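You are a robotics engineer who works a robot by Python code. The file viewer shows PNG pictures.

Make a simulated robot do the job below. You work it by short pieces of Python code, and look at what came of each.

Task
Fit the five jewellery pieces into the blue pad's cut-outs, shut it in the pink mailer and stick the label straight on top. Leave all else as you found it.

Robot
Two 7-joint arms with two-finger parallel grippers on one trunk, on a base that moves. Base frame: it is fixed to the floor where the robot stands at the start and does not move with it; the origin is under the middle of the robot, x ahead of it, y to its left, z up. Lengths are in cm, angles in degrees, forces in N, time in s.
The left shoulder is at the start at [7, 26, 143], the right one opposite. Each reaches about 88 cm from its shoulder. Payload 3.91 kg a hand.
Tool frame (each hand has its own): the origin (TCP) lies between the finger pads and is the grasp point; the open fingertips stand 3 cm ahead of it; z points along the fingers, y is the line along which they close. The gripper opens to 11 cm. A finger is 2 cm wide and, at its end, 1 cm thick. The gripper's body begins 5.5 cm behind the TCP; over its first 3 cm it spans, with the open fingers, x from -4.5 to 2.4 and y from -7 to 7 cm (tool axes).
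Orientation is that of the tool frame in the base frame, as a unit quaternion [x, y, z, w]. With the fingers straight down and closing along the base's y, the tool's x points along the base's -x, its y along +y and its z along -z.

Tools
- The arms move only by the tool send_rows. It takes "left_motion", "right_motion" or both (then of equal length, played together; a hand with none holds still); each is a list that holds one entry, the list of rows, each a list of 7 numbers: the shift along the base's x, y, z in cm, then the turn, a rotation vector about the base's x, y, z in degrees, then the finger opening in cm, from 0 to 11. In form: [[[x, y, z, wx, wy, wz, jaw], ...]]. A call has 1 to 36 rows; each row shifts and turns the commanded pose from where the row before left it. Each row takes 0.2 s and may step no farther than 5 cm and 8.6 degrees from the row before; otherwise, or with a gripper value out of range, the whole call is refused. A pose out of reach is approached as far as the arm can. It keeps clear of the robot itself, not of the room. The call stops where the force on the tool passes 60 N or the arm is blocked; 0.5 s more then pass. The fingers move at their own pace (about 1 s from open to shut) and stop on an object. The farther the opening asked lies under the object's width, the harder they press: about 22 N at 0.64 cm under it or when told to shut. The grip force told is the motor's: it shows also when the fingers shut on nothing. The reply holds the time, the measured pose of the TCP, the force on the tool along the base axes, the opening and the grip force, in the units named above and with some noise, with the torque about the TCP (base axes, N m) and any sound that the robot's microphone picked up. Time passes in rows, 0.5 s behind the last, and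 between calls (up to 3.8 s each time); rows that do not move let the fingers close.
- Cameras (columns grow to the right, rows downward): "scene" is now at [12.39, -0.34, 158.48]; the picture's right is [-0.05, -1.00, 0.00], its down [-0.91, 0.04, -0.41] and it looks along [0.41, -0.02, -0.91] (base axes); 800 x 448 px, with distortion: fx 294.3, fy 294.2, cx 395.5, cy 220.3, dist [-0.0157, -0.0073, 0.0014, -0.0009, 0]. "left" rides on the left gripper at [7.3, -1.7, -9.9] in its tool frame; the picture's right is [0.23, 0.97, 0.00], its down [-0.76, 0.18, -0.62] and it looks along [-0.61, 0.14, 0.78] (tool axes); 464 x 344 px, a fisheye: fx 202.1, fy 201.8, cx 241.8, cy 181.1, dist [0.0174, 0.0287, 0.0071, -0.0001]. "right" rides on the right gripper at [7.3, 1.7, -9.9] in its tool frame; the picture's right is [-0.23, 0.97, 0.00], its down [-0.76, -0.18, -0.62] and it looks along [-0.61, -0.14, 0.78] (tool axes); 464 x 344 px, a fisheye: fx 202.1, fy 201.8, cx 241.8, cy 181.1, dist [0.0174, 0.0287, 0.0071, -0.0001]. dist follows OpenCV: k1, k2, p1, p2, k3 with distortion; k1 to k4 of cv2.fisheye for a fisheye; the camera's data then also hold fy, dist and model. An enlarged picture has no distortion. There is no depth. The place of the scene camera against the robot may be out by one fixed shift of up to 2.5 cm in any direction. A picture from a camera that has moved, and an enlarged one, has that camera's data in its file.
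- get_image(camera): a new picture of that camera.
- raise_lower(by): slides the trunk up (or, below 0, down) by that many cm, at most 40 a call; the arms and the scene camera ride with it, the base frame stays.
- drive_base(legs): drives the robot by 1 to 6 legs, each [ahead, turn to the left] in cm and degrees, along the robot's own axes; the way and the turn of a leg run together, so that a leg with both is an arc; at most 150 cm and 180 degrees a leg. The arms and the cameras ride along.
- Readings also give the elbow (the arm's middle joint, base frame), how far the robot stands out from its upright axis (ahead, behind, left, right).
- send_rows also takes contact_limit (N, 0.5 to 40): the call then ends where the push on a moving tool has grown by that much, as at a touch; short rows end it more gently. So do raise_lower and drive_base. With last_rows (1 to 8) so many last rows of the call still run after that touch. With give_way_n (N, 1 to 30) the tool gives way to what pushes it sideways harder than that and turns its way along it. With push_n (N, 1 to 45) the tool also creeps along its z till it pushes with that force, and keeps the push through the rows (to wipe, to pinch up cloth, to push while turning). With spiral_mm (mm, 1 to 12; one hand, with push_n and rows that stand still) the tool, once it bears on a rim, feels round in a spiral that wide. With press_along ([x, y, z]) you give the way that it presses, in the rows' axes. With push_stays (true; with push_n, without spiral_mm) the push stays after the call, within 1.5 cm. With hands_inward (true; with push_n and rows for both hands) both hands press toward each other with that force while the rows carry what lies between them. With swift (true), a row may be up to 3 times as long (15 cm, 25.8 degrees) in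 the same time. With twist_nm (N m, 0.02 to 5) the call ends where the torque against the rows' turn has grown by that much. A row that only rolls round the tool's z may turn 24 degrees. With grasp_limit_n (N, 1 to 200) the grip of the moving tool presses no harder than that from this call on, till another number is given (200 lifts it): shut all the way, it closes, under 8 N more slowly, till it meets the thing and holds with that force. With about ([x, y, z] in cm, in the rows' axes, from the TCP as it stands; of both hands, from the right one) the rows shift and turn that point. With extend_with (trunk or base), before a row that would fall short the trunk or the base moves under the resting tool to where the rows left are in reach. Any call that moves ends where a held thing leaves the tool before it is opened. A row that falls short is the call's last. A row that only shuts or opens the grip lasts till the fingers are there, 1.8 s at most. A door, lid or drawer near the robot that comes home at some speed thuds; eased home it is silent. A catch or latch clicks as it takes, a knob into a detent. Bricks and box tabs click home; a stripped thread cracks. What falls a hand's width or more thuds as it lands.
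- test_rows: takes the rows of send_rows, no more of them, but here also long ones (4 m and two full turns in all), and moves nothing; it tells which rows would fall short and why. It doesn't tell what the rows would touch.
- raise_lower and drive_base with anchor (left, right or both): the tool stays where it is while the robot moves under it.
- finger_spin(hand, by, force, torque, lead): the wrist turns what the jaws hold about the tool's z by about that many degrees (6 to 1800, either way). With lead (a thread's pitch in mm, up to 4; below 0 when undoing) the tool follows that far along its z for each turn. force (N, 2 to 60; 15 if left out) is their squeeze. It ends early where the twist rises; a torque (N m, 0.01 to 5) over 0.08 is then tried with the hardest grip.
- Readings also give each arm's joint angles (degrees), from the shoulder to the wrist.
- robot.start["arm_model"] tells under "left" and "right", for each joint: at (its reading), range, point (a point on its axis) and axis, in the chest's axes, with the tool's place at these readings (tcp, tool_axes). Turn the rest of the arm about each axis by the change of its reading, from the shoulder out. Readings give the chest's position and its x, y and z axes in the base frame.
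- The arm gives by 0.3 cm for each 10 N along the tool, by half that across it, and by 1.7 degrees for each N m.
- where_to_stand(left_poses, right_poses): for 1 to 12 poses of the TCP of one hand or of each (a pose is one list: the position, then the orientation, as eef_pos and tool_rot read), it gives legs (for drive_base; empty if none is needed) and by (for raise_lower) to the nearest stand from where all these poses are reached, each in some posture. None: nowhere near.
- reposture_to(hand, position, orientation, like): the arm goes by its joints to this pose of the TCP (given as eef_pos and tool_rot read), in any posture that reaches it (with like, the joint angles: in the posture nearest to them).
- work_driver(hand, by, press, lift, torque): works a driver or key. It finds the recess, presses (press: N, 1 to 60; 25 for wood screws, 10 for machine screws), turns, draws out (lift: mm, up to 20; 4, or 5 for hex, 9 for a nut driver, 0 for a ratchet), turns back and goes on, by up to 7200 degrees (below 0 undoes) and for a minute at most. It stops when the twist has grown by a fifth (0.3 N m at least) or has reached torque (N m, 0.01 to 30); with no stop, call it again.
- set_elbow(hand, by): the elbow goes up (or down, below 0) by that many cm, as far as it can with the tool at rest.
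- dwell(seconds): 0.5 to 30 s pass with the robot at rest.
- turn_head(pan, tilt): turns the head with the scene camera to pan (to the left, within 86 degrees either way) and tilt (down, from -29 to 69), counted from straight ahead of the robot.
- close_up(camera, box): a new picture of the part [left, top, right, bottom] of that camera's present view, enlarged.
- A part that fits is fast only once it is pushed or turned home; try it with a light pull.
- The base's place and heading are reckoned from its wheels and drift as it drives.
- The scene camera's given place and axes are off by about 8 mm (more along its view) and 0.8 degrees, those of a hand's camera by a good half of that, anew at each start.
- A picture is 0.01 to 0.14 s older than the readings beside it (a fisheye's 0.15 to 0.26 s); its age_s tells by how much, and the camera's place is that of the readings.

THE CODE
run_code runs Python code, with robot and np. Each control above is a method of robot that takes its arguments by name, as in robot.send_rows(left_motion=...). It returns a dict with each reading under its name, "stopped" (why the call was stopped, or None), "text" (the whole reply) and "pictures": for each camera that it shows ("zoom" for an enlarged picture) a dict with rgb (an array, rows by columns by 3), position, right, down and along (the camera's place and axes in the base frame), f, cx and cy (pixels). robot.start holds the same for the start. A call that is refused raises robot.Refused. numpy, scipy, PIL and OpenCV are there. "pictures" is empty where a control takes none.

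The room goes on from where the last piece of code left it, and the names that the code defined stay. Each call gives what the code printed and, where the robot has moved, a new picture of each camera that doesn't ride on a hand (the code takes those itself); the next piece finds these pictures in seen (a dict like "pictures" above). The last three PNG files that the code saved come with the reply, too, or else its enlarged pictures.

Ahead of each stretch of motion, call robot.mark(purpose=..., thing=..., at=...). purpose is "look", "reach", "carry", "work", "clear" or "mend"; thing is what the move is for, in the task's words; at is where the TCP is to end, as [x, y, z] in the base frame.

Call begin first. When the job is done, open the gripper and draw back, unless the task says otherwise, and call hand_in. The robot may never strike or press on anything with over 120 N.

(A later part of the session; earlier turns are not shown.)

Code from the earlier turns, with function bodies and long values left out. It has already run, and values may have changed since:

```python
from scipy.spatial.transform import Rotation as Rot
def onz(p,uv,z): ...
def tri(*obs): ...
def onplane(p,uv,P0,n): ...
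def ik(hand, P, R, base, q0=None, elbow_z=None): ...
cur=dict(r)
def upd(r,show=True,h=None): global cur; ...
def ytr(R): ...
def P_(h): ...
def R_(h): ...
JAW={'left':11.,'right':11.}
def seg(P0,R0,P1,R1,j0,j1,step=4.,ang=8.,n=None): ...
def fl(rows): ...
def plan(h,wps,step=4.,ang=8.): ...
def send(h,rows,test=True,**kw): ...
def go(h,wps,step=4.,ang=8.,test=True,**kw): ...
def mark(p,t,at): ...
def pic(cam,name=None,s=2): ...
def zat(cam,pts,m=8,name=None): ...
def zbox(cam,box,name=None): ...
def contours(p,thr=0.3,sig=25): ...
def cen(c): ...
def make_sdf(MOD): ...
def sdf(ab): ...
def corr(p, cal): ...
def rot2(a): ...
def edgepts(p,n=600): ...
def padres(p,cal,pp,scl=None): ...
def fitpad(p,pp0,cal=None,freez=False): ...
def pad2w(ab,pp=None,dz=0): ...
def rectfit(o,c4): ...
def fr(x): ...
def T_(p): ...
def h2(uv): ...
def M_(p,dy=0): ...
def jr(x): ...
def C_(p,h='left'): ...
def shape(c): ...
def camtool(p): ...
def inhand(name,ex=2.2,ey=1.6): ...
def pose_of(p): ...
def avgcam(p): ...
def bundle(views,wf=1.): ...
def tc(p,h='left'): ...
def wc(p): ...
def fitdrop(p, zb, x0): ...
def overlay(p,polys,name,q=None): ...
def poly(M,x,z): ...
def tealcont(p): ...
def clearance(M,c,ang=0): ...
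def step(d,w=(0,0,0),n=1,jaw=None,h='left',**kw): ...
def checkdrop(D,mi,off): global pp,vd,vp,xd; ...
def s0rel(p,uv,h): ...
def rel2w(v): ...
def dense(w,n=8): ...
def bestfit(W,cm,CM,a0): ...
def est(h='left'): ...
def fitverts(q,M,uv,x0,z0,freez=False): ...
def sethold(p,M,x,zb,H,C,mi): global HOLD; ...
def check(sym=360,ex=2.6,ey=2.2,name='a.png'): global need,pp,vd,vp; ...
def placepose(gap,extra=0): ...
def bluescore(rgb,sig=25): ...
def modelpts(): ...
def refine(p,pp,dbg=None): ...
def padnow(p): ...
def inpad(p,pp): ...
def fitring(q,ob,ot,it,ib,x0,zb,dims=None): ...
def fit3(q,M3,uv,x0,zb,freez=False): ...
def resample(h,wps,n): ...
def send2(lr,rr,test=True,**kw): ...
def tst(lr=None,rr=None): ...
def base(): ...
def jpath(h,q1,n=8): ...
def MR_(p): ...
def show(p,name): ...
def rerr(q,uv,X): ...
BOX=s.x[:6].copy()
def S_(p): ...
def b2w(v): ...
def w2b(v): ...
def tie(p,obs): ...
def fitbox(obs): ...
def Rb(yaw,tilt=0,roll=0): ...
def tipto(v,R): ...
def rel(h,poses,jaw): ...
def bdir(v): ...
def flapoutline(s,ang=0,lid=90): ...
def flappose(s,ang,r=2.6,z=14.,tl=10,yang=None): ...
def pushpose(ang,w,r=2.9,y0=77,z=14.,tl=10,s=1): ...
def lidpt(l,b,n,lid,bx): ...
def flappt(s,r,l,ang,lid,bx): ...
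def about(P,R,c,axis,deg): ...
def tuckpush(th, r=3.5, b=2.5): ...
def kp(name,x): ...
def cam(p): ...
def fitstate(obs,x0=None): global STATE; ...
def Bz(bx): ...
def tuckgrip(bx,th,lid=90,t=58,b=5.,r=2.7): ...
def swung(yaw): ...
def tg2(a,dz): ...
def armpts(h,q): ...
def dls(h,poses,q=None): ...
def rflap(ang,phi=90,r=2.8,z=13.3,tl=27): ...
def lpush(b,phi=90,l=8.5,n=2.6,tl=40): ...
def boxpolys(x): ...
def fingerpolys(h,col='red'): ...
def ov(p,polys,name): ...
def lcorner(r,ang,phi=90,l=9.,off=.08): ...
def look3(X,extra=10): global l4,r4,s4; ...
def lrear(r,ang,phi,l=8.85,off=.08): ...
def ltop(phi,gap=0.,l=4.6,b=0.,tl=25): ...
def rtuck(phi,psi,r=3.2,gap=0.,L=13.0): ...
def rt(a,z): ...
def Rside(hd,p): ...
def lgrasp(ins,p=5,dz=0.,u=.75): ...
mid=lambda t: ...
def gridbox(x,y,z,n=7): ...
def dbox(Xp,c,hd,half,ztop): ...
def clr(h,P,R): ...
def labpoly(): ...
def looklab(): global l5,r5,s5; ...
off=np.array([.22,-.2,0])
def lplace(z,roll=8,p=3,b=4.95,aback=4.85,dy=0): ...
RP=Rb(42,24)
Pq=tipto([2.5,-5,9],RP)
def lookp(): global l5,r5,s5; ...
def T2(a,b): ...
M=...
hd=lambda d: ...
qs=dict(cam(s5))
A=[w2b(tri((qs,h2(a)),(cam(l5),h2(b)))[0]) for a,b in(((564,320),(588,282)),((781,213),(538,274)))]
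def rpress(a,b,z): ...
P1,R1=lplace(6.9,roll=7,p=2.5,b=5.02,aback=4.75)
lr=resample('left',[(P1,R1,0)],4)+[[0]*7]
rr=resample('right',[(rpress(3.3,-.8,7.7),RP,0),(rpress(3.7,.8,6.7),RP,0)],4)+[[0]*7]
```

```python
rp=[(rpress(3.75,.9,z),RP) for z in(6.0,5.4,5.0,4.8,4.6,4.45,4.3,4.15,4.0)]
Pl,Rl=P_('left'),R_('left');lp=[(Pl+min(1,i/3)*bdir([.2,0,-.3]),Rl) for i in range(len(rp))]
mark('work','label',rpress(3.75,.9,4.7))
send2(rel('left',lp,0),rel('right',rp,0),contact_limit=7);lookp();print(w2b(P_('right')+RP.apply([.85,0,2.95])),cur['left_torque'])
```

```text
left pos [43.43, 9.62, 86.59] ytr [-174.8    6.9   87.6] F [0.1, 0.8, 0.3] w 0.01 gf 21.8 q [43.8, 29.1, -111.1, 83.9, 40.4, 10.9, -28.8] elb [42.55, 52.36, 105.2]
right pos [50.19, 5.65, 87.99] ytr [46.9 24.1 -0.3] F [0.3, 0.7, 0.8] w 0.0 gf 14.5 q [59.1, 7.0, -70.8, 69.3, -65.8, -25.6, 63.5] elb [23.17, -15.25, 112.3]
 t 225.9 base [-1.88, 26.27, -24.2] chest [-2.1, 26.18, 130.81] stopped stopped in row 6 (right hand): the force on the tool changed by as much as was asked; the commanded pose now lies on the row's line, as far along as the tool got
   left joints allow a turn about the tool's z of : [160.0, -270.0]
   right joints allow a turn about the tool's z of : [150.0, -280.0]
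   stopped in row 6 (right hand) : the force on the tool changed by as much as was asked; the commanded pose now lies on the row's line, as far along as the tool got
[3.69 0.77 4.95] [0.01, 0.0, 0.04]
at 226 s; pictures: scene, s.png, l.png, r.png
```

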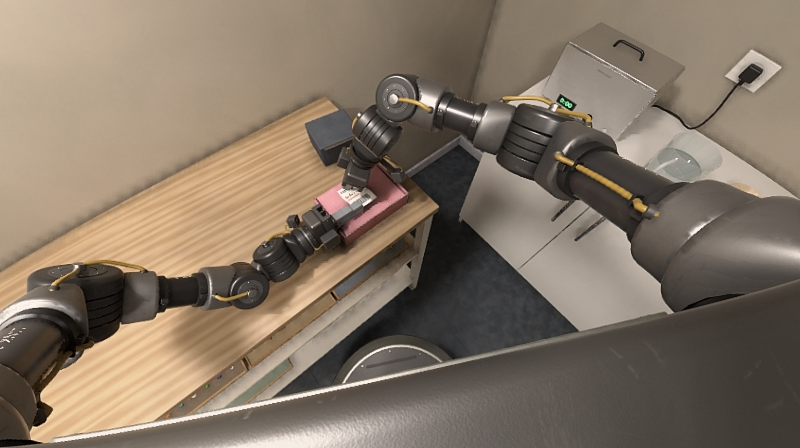

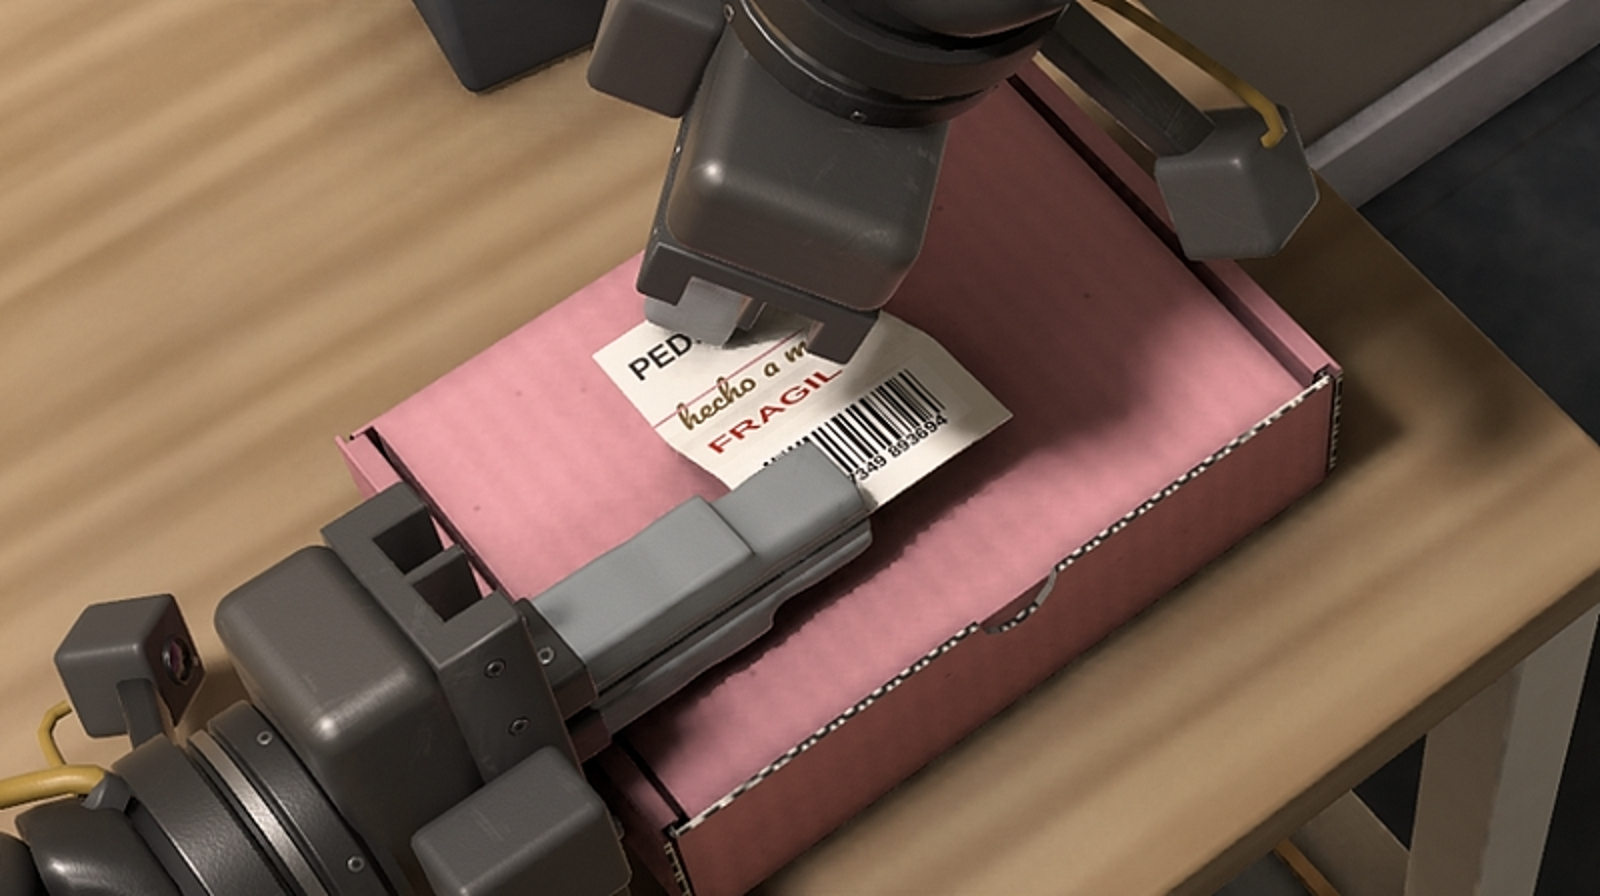

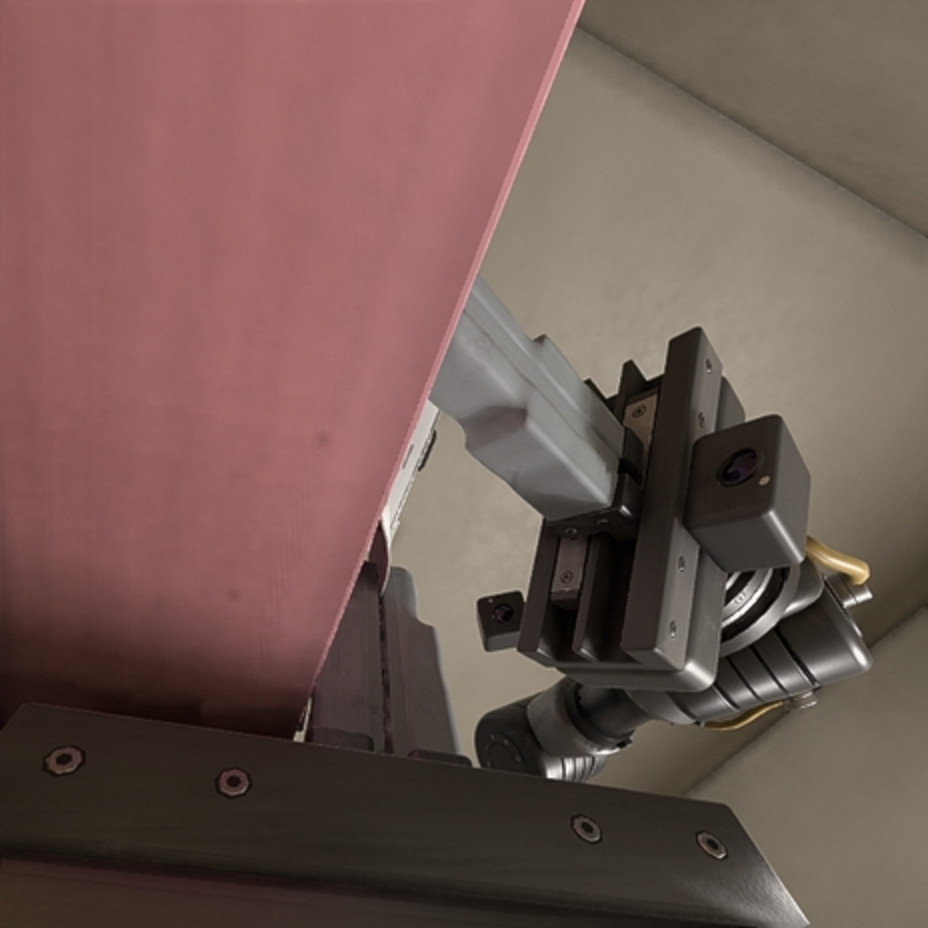

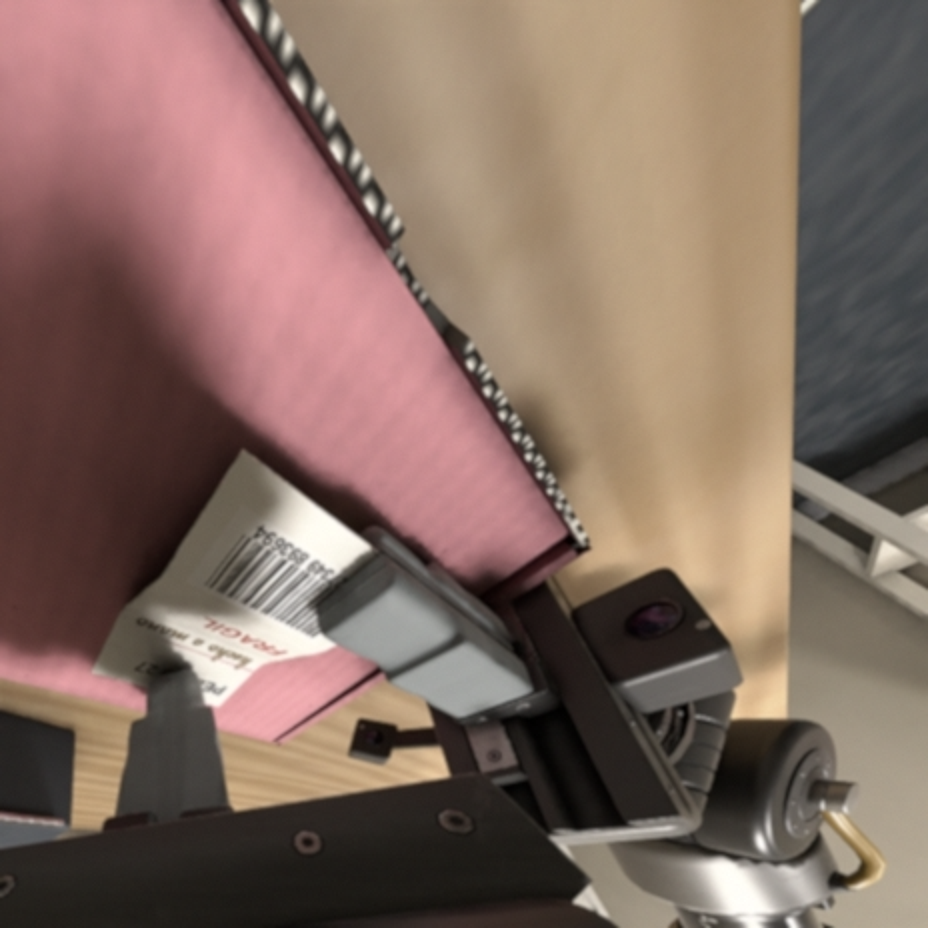

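```python
A=w2b(onz(cam(s5),h2([(592,356),(655,427),(803,332),(645,322),(665,840),(1344,371),(336,438)]),84.6));print(A)
print('hinge line',hd(A[1]-A[2])-90,'left edge',hd(A[0]-A[1]),'box front',hd(A[4]-A[5])-90,'box left',hd(A[6]-A[4]))
B=w2b(onz(cam(r5),h2([(92,669),(215,707),(0,678),(270,740),(591,548),(279,743)]),84.6));print(B,hd(B[1]-B[0])-90,hd(B[3]-B[2])-90,hd(B[5]-B[4]))
```

```text
[[ 5.09  3.61  4.6 ]
 [ 2.47  3.6   4.6 ]
 [ 2.42 -0.67  4.6 ]
 [ 5.09  2.08  4.6 ]
 [-6.51  9.54  4.6 ]
 [-6.71 -9.87  4.6 ]
 [ 7.03  9.54  4.6 ]]
hinge line -0.6264645842060048 left edge 0.2039994998085741 box front -0.5902381556381613 box left -0.024162959550660345
[[ 4.69 -2.18  4.6 ]
 [ 4.98  3.72  4.6 ]
 [ 6.55 -5.13  4.6 ]
 [ 6.49  8.57  4.6 ]
 [-6.49  9.65  4.6 ]
 [ 6.57  9.35  4.6 ]] -2.755267761126049 0.2557127180482297 -1.329726136542213
at 226 s; pictures: none, as the robot has not moved
```

```python
Pl,Rl=P_('left'),R_('left')
d=bdir([.08,0,.35])
lr=[[*d,0,0,0,1.4],[*d,0,0,0,1.4],[0,0,0,0,0,0,1.4]]
P1=Pl+2*d;P2=P1+bdir([-.6,3.2,.1]);P3=P2+bdir([-.4,6,4]);R3=Rside(BOX[2],16)*Rot.from_euler('z',-7,degrees=True)
lr+=seg(P1,Rl,P2,Rl,1.4,1.4,1.1,8)
rr=[[0,0,-.12,0,0,0,0]]+[[0]*7]*(len(lr)-1)
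mark('clear','label',P3)
send2(lr,rr);lookp()
```

```text
left pos [42.93, 12.82, 87.48] ytr [-174.8    6.9   87.6] F [1.0, -1.2, -0.5] w 1.38 gf 0.0 q [43.5, 33.8, -111.9, 89.4, 41.1, 11.2, -31.2] elb [42.71, 55.29, 105.91]
right pos [50.18, 5.65, 87.98] ytr [46.9 24.1 -0.3] F [-0.9, 0.3, 3.1] w 0.0 gf 13.8 q [59.0, 7.0, -70.8, 69.3, -65.7, -25.5, 63.4] elb [23.17, -15.19, 112.4]
 t 227.5 base [-1.88, 26.27, -24.2] chest [-2.11, 26.21, 130.83] stopped None
   left joints allow a turn about the tool's z of : [150.0, -260.0]
   right joints allow a turn about the tool's z of : [150.0, -280.0]
at 228 s; pictures: scene, s.png, l.png, r.png
```

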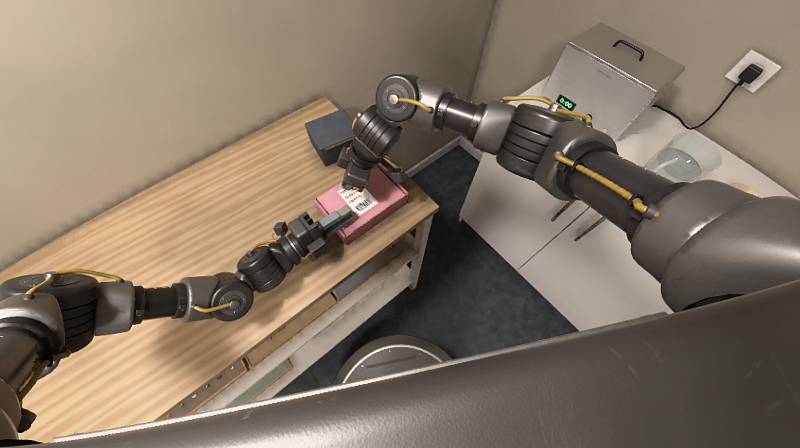

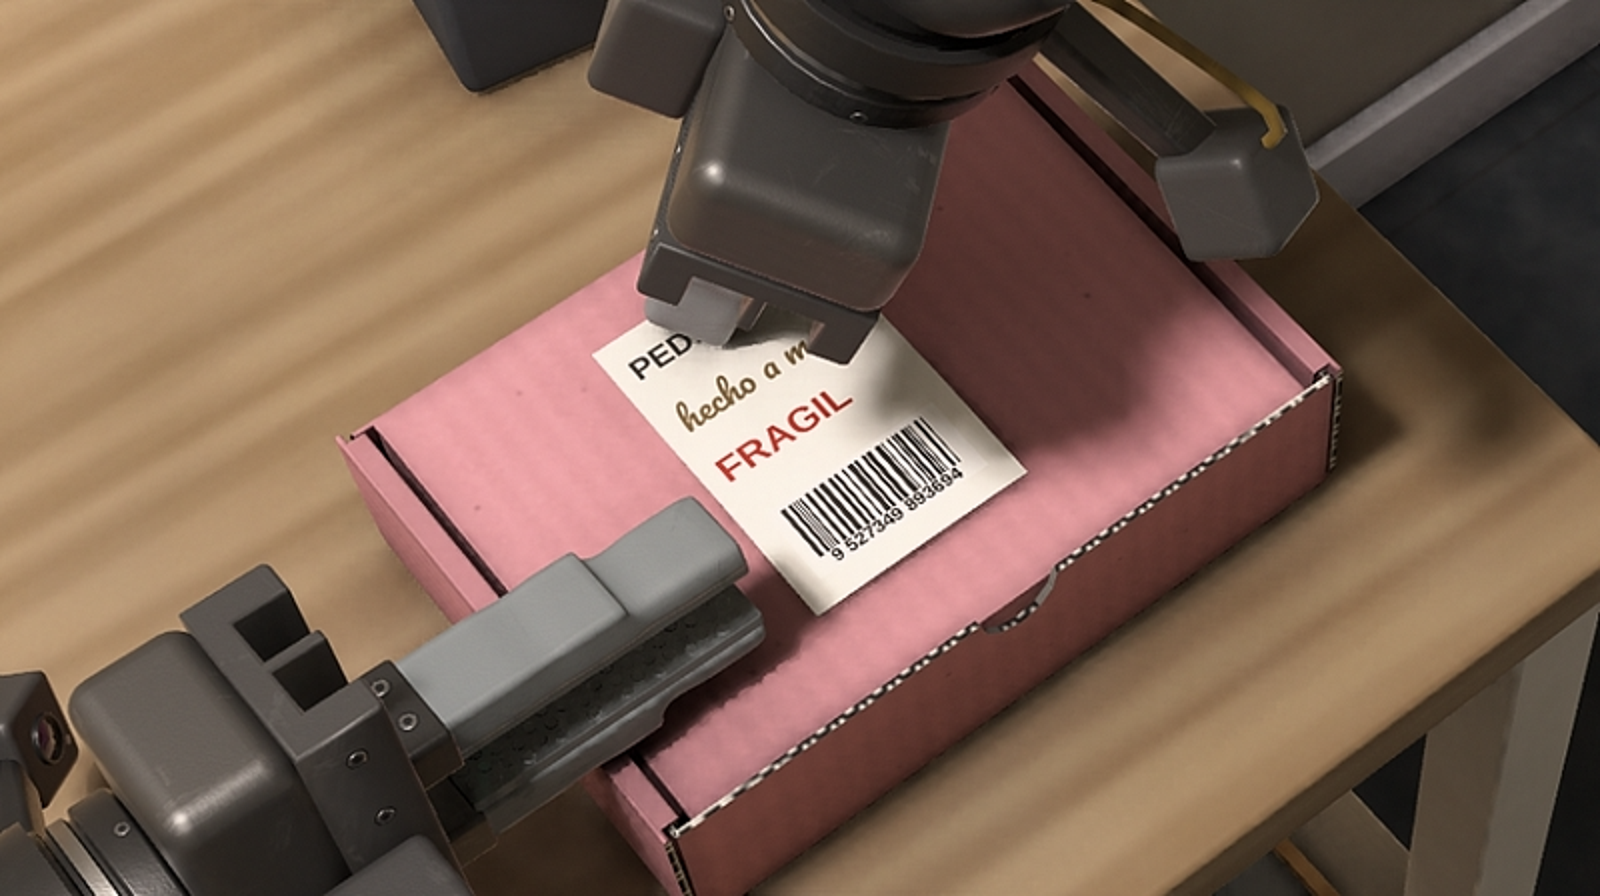

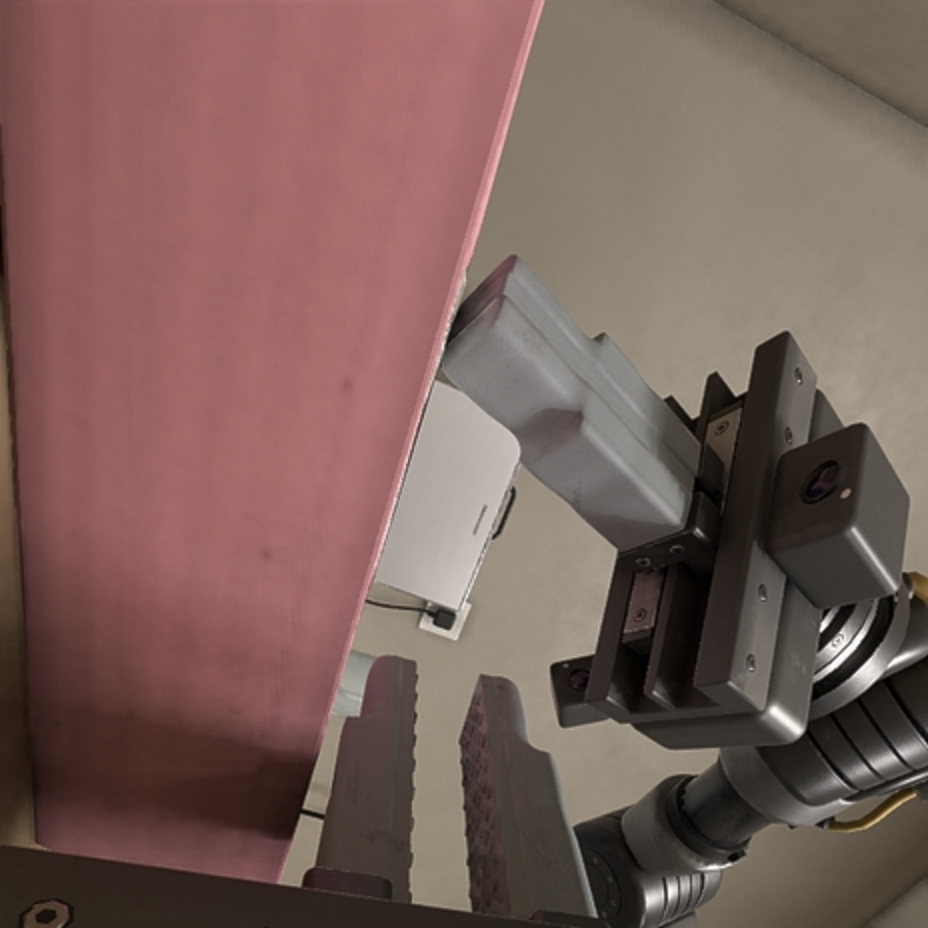

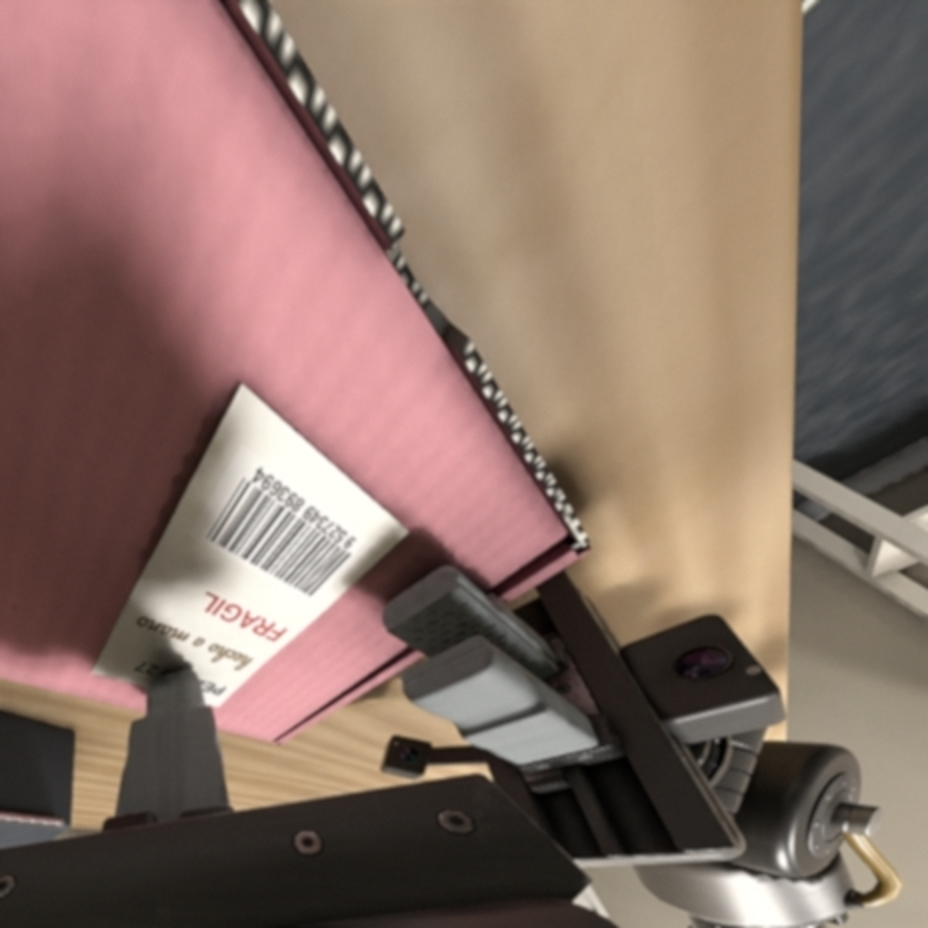

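```python
Pl,Rl=P_('left'),R_('left');P3=Pl+bdir([0,11,7]);R3=Rside(BOX[2],18)*Rot.from_euler('z',-14,degrees=True)
zp=4.55
for i,a in enumerate((2.2,.8,-.6,-2.0,-3.4)):
    a0=w2b(P_('right')+RP.apply([.85,0,2.95]))[0]
    mark('work','label',rpress(a,.8,4.9))
    if i==0: cmd=P_('right')+[0,0,-.11]
    wp=[rpress(a0,.8,5.5),rpress(a,.8,5.6),rpress(a,.8,5.05),rpress(a,.8,zp),rpress(a,.8,zp)]
    rr=[]
    for w in wp: rr.append([*(w-cmd),0,0,0,0]);cmd=w
    if i==0: r=robot.send_rows(left_motion=fl(resample('left',[(Pl+bdir([0,3,2]),Rl,1.4),(P3,R3,5)],5)),right_motion=fl(rr));JAW['left']=5
    else: r=robot.send_rows(right_motion=fl(rr))
    upd(r,False);F=r['right_wrist_force'];print(a,w2b(P_('right')+RP.apply([.85,0,2.95])),F,r['stopped'],r['right_joint angles'])
    if r['stopped']: break
    zp+=np.clip((F[2]-10)/35,-.15,.15)
lookp()
```

```text
2.2 [2.34 0.75 4.81] [-0.1, -2.2, 6.3] None [57.7, 9.0, -70.5, 73.8, -66.6, -27.2, 65.4]
0.8 [0.83 0.8  4.96] [-1.5, -0.6, 8.4] None [56.6, 10.5, -70.1, 77.5, -67.2, -28.3, 67.1]
-0.6 [-0.55  0.78  4.73] [-1.5, -0.1, 9.5] None [55.4, 12.1, -69.8, 81.3, -68.1, -29.5, 68.9]
-2.0 [-1.9   0.93  4.85] [1.5, -0.7, 8.5] None [54.3, 13.7, -69.5, 85.0, -68.9, -30.7, 70.7]
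-3.4 [-3.37  0.92  4.7 ] [-1.1, -0.7, 9.8] None [53.3, 15.0, -69.3, 88.5, -69.9, -31.7, 72.5]
at 234 s; pictures: scene, s.png, l.png, r.png
```

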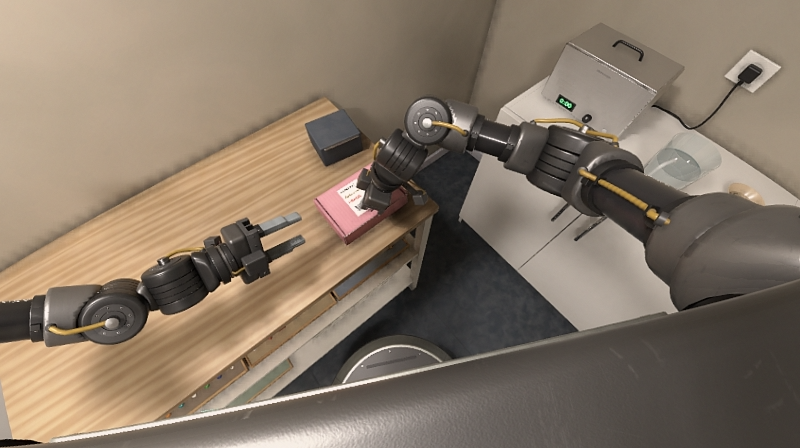

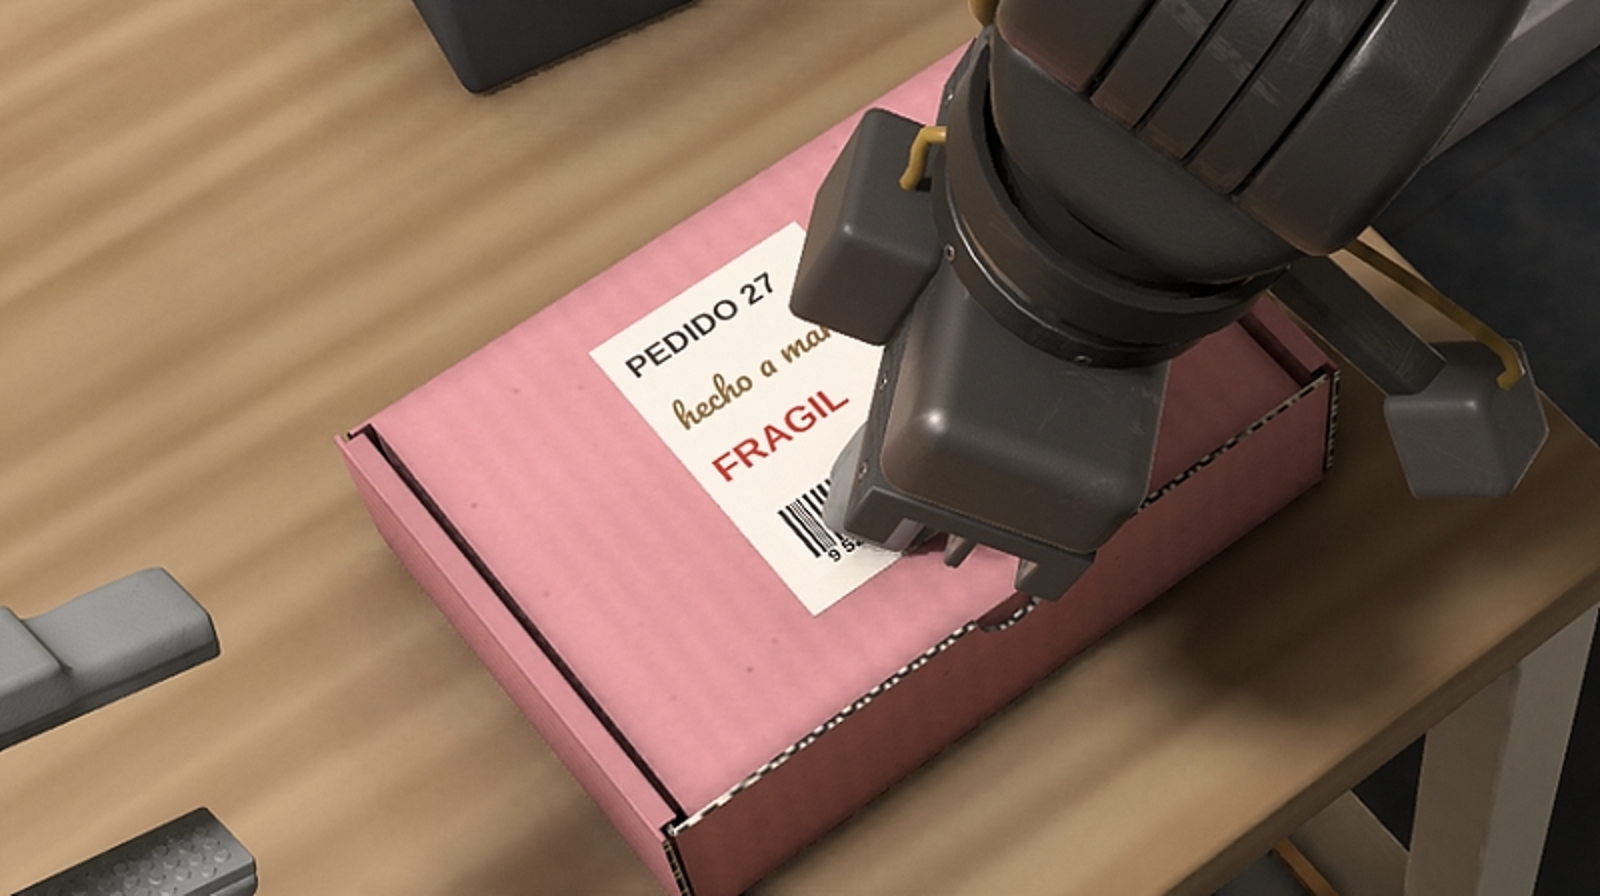

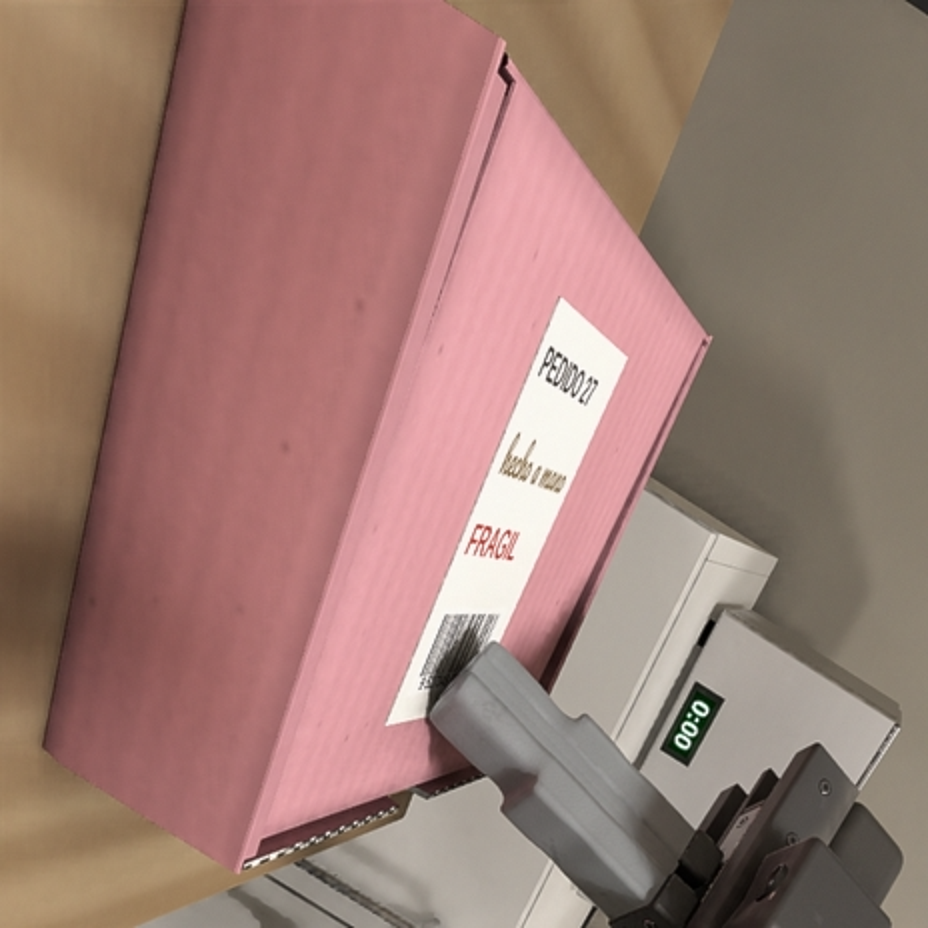

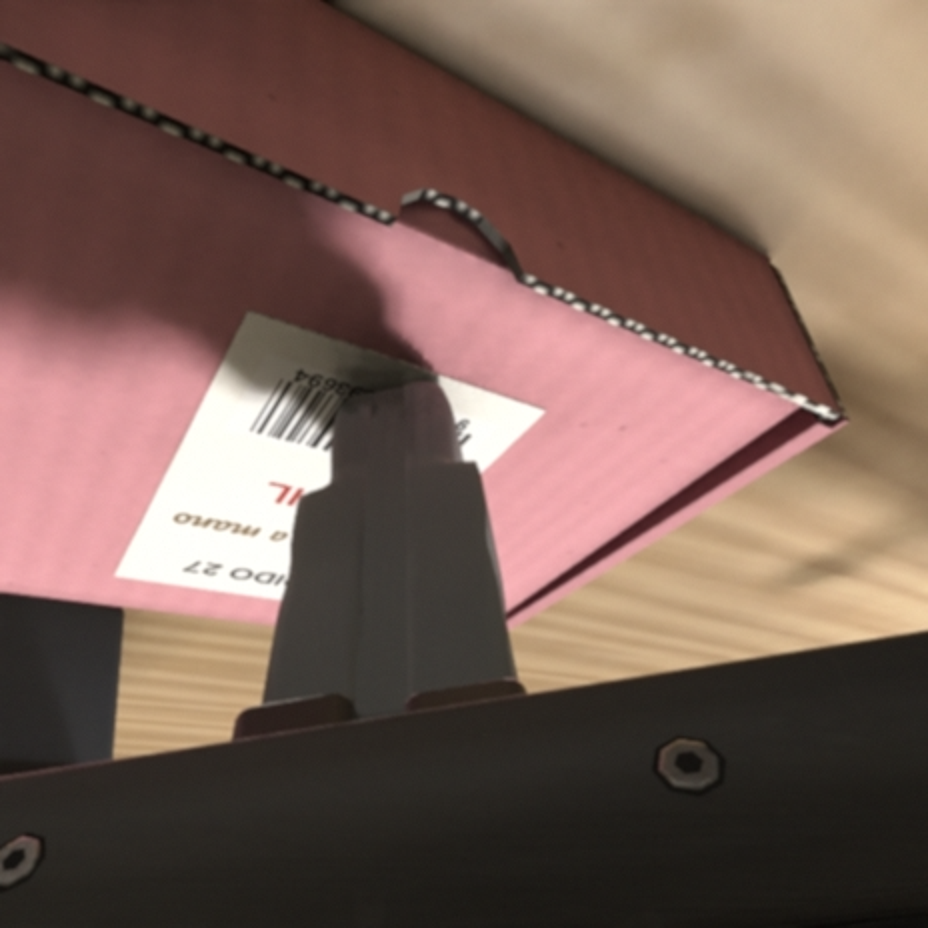

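```python
Pr,Rr=P_('right'),R_('right');Pe=Pr+bdir([-8,-13,13]);Re=Rb(32,34)
mark('clear','label',Pe)
go('right',[(Pr+[0,0,1.5],Rr,0,1.5),(Pr+bdir([-1,-1.5,4.5]),Rr,3,3.6),(Pe,Re,6,3.5)])
cs=np.array([kp(k,[*BOX[:3],0,0,0,0]) for k in('FLt','FRt','BRt','BLt','FLb','FRb')])
sF=zat('scene',cs,4);show(sF,'s.png');lF=zat('left',cs,8,'l.png');rF=zat('right',cs,8,'r.png')
```

```text
right pos [36.46, -8.47, 100.37] ytr [36.8 33.7  0.3] F [-0.9, 0.4, -0.3] w 6.0 gf 0.0 q [61.9, 44.2, -66.4, 118.3, -67.1, -18.7, 89.8] elb [7.95, -33.32, 118.43]
 t 235.8 base [-1.88, 26.27, -24.2] chest [-2.16, 26.25, 130.95] stopped None
   right joints allow a turn about the tool's z of : [80.0, -260.0]
at 236 s; pictures: scene, s.png, l.png, r.png
```

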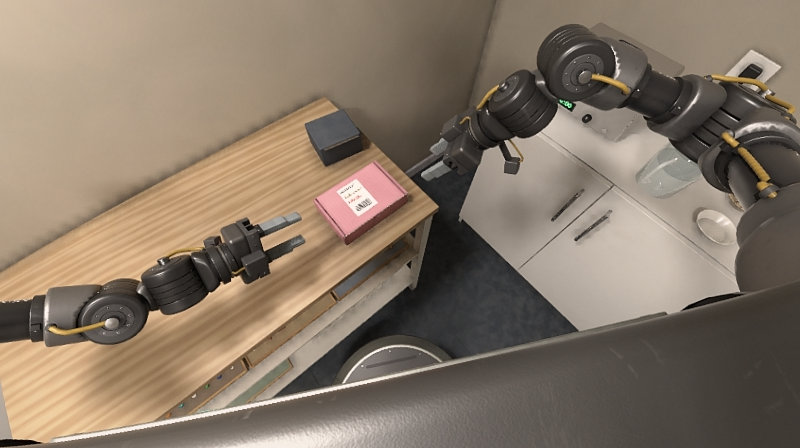

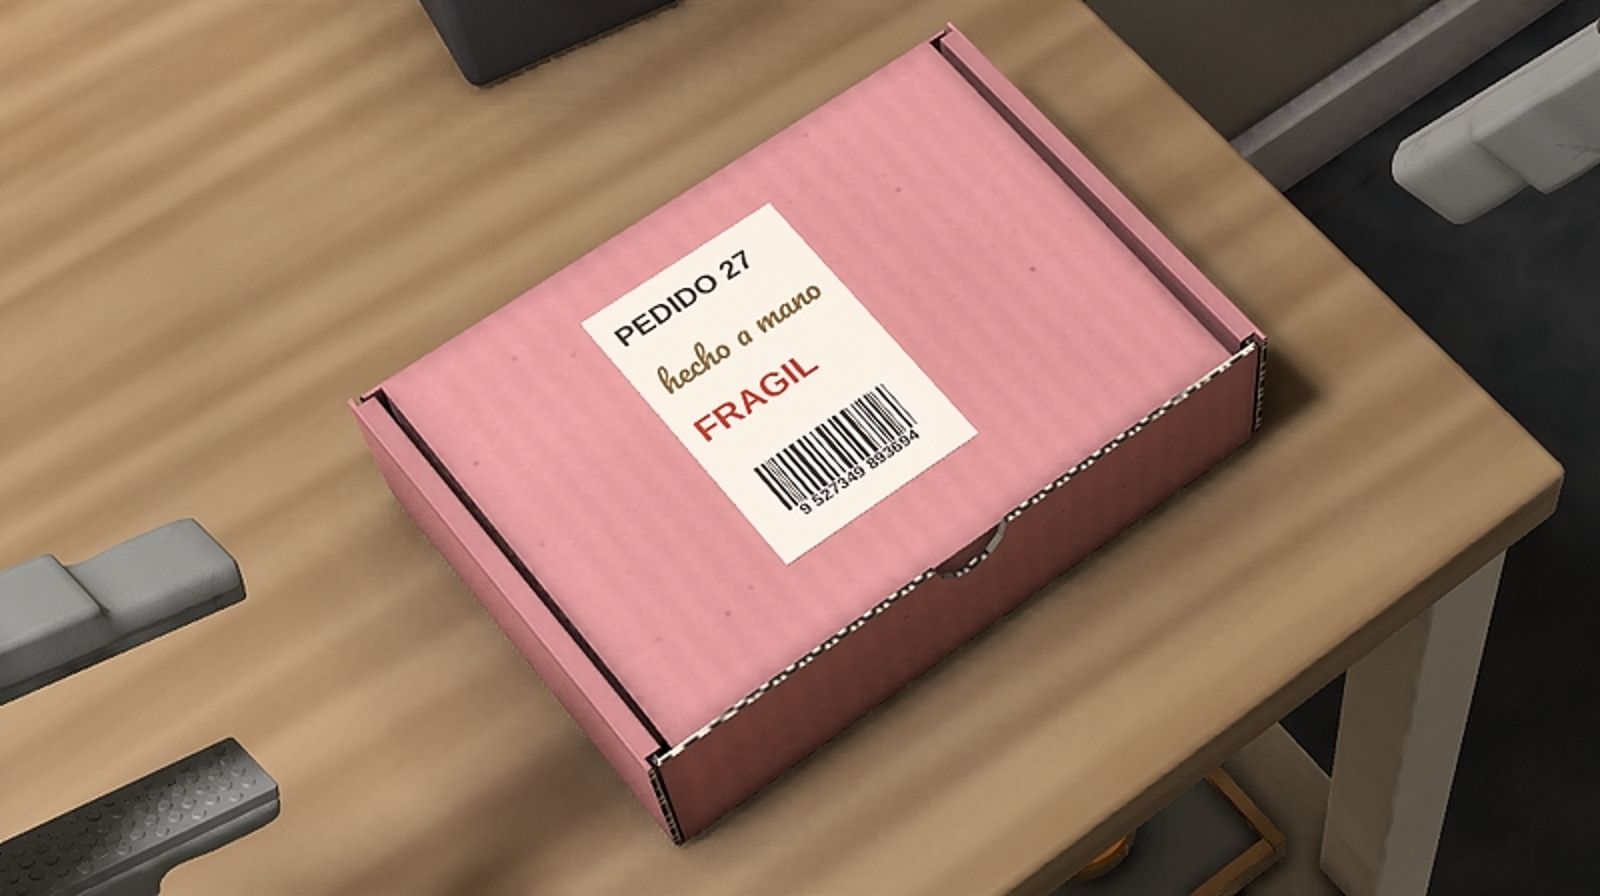

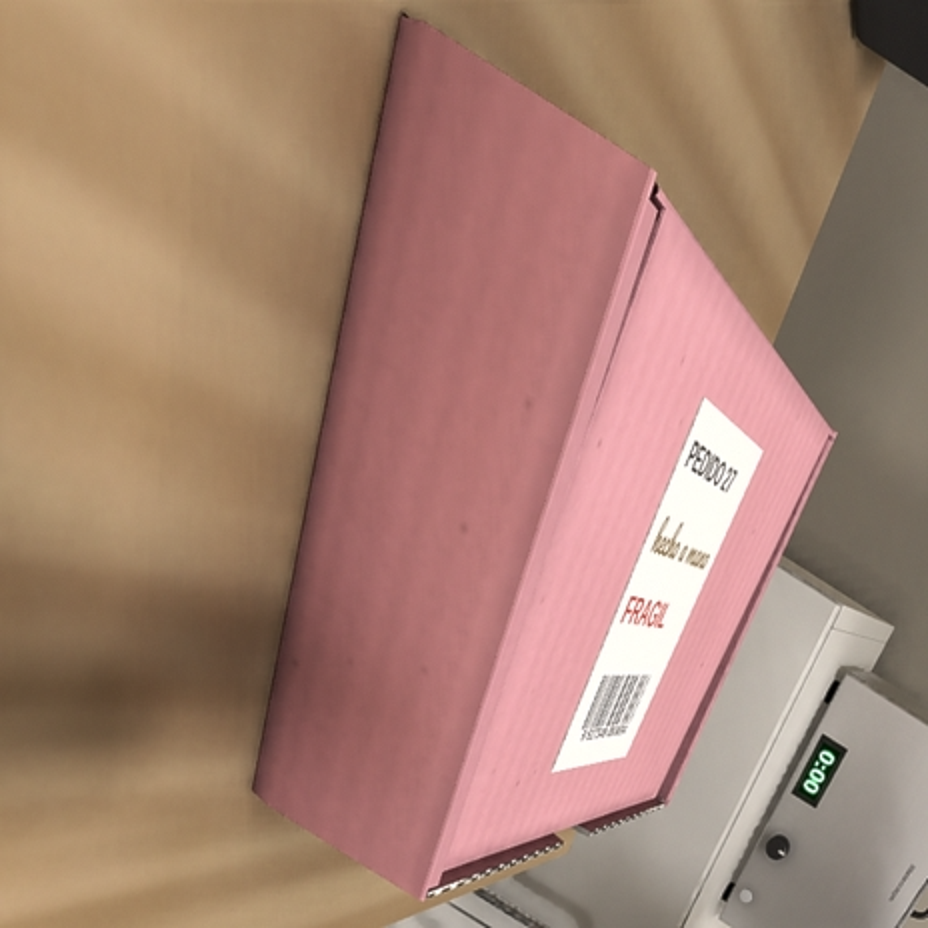

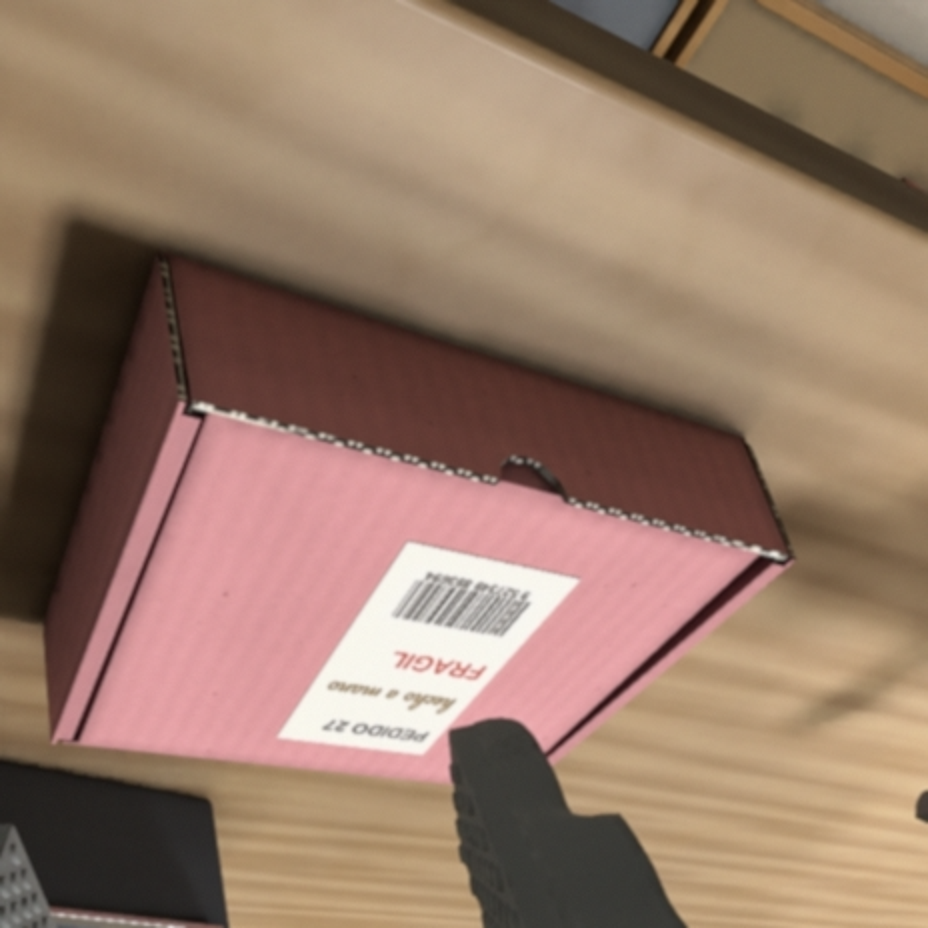

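```python
L=w2b(onz(cam(sF),h2([(581,323),(770,203),(979,434),(788,565)]),84.55));Bx=w2b(onz(cam(sF),h2([(347,403),(950,22),(1267,338),(648,769)]),84.65))
ang=lambda Q:(hd(Q[0]-Q[3]+Q[1]-Q[2]),hd(Q[0]-Q[1]+Q[3]-Q[2])-90)
print('label',ang(L),L.mean(0),'box',ang(Bx),Bx.mean(0))
upd(robot.dwell(seconds=5),False)
show(robot.start['pictures']['scene'],'start.png');pic('scene','now.png');lG=zat('left',cs,8,'l.png')
```

```text
label (np.float64(-0.8636703889614031), np.float64(-0.2719476054213885)) [0.61 0.67 4.55] box (np.float64(-0.147403715396433), np.float64(-0.21061057390372184)) [ 0.24 -0.08  4.65]
at 241 s; pictures: scene, start.png, now.png, l.png
```

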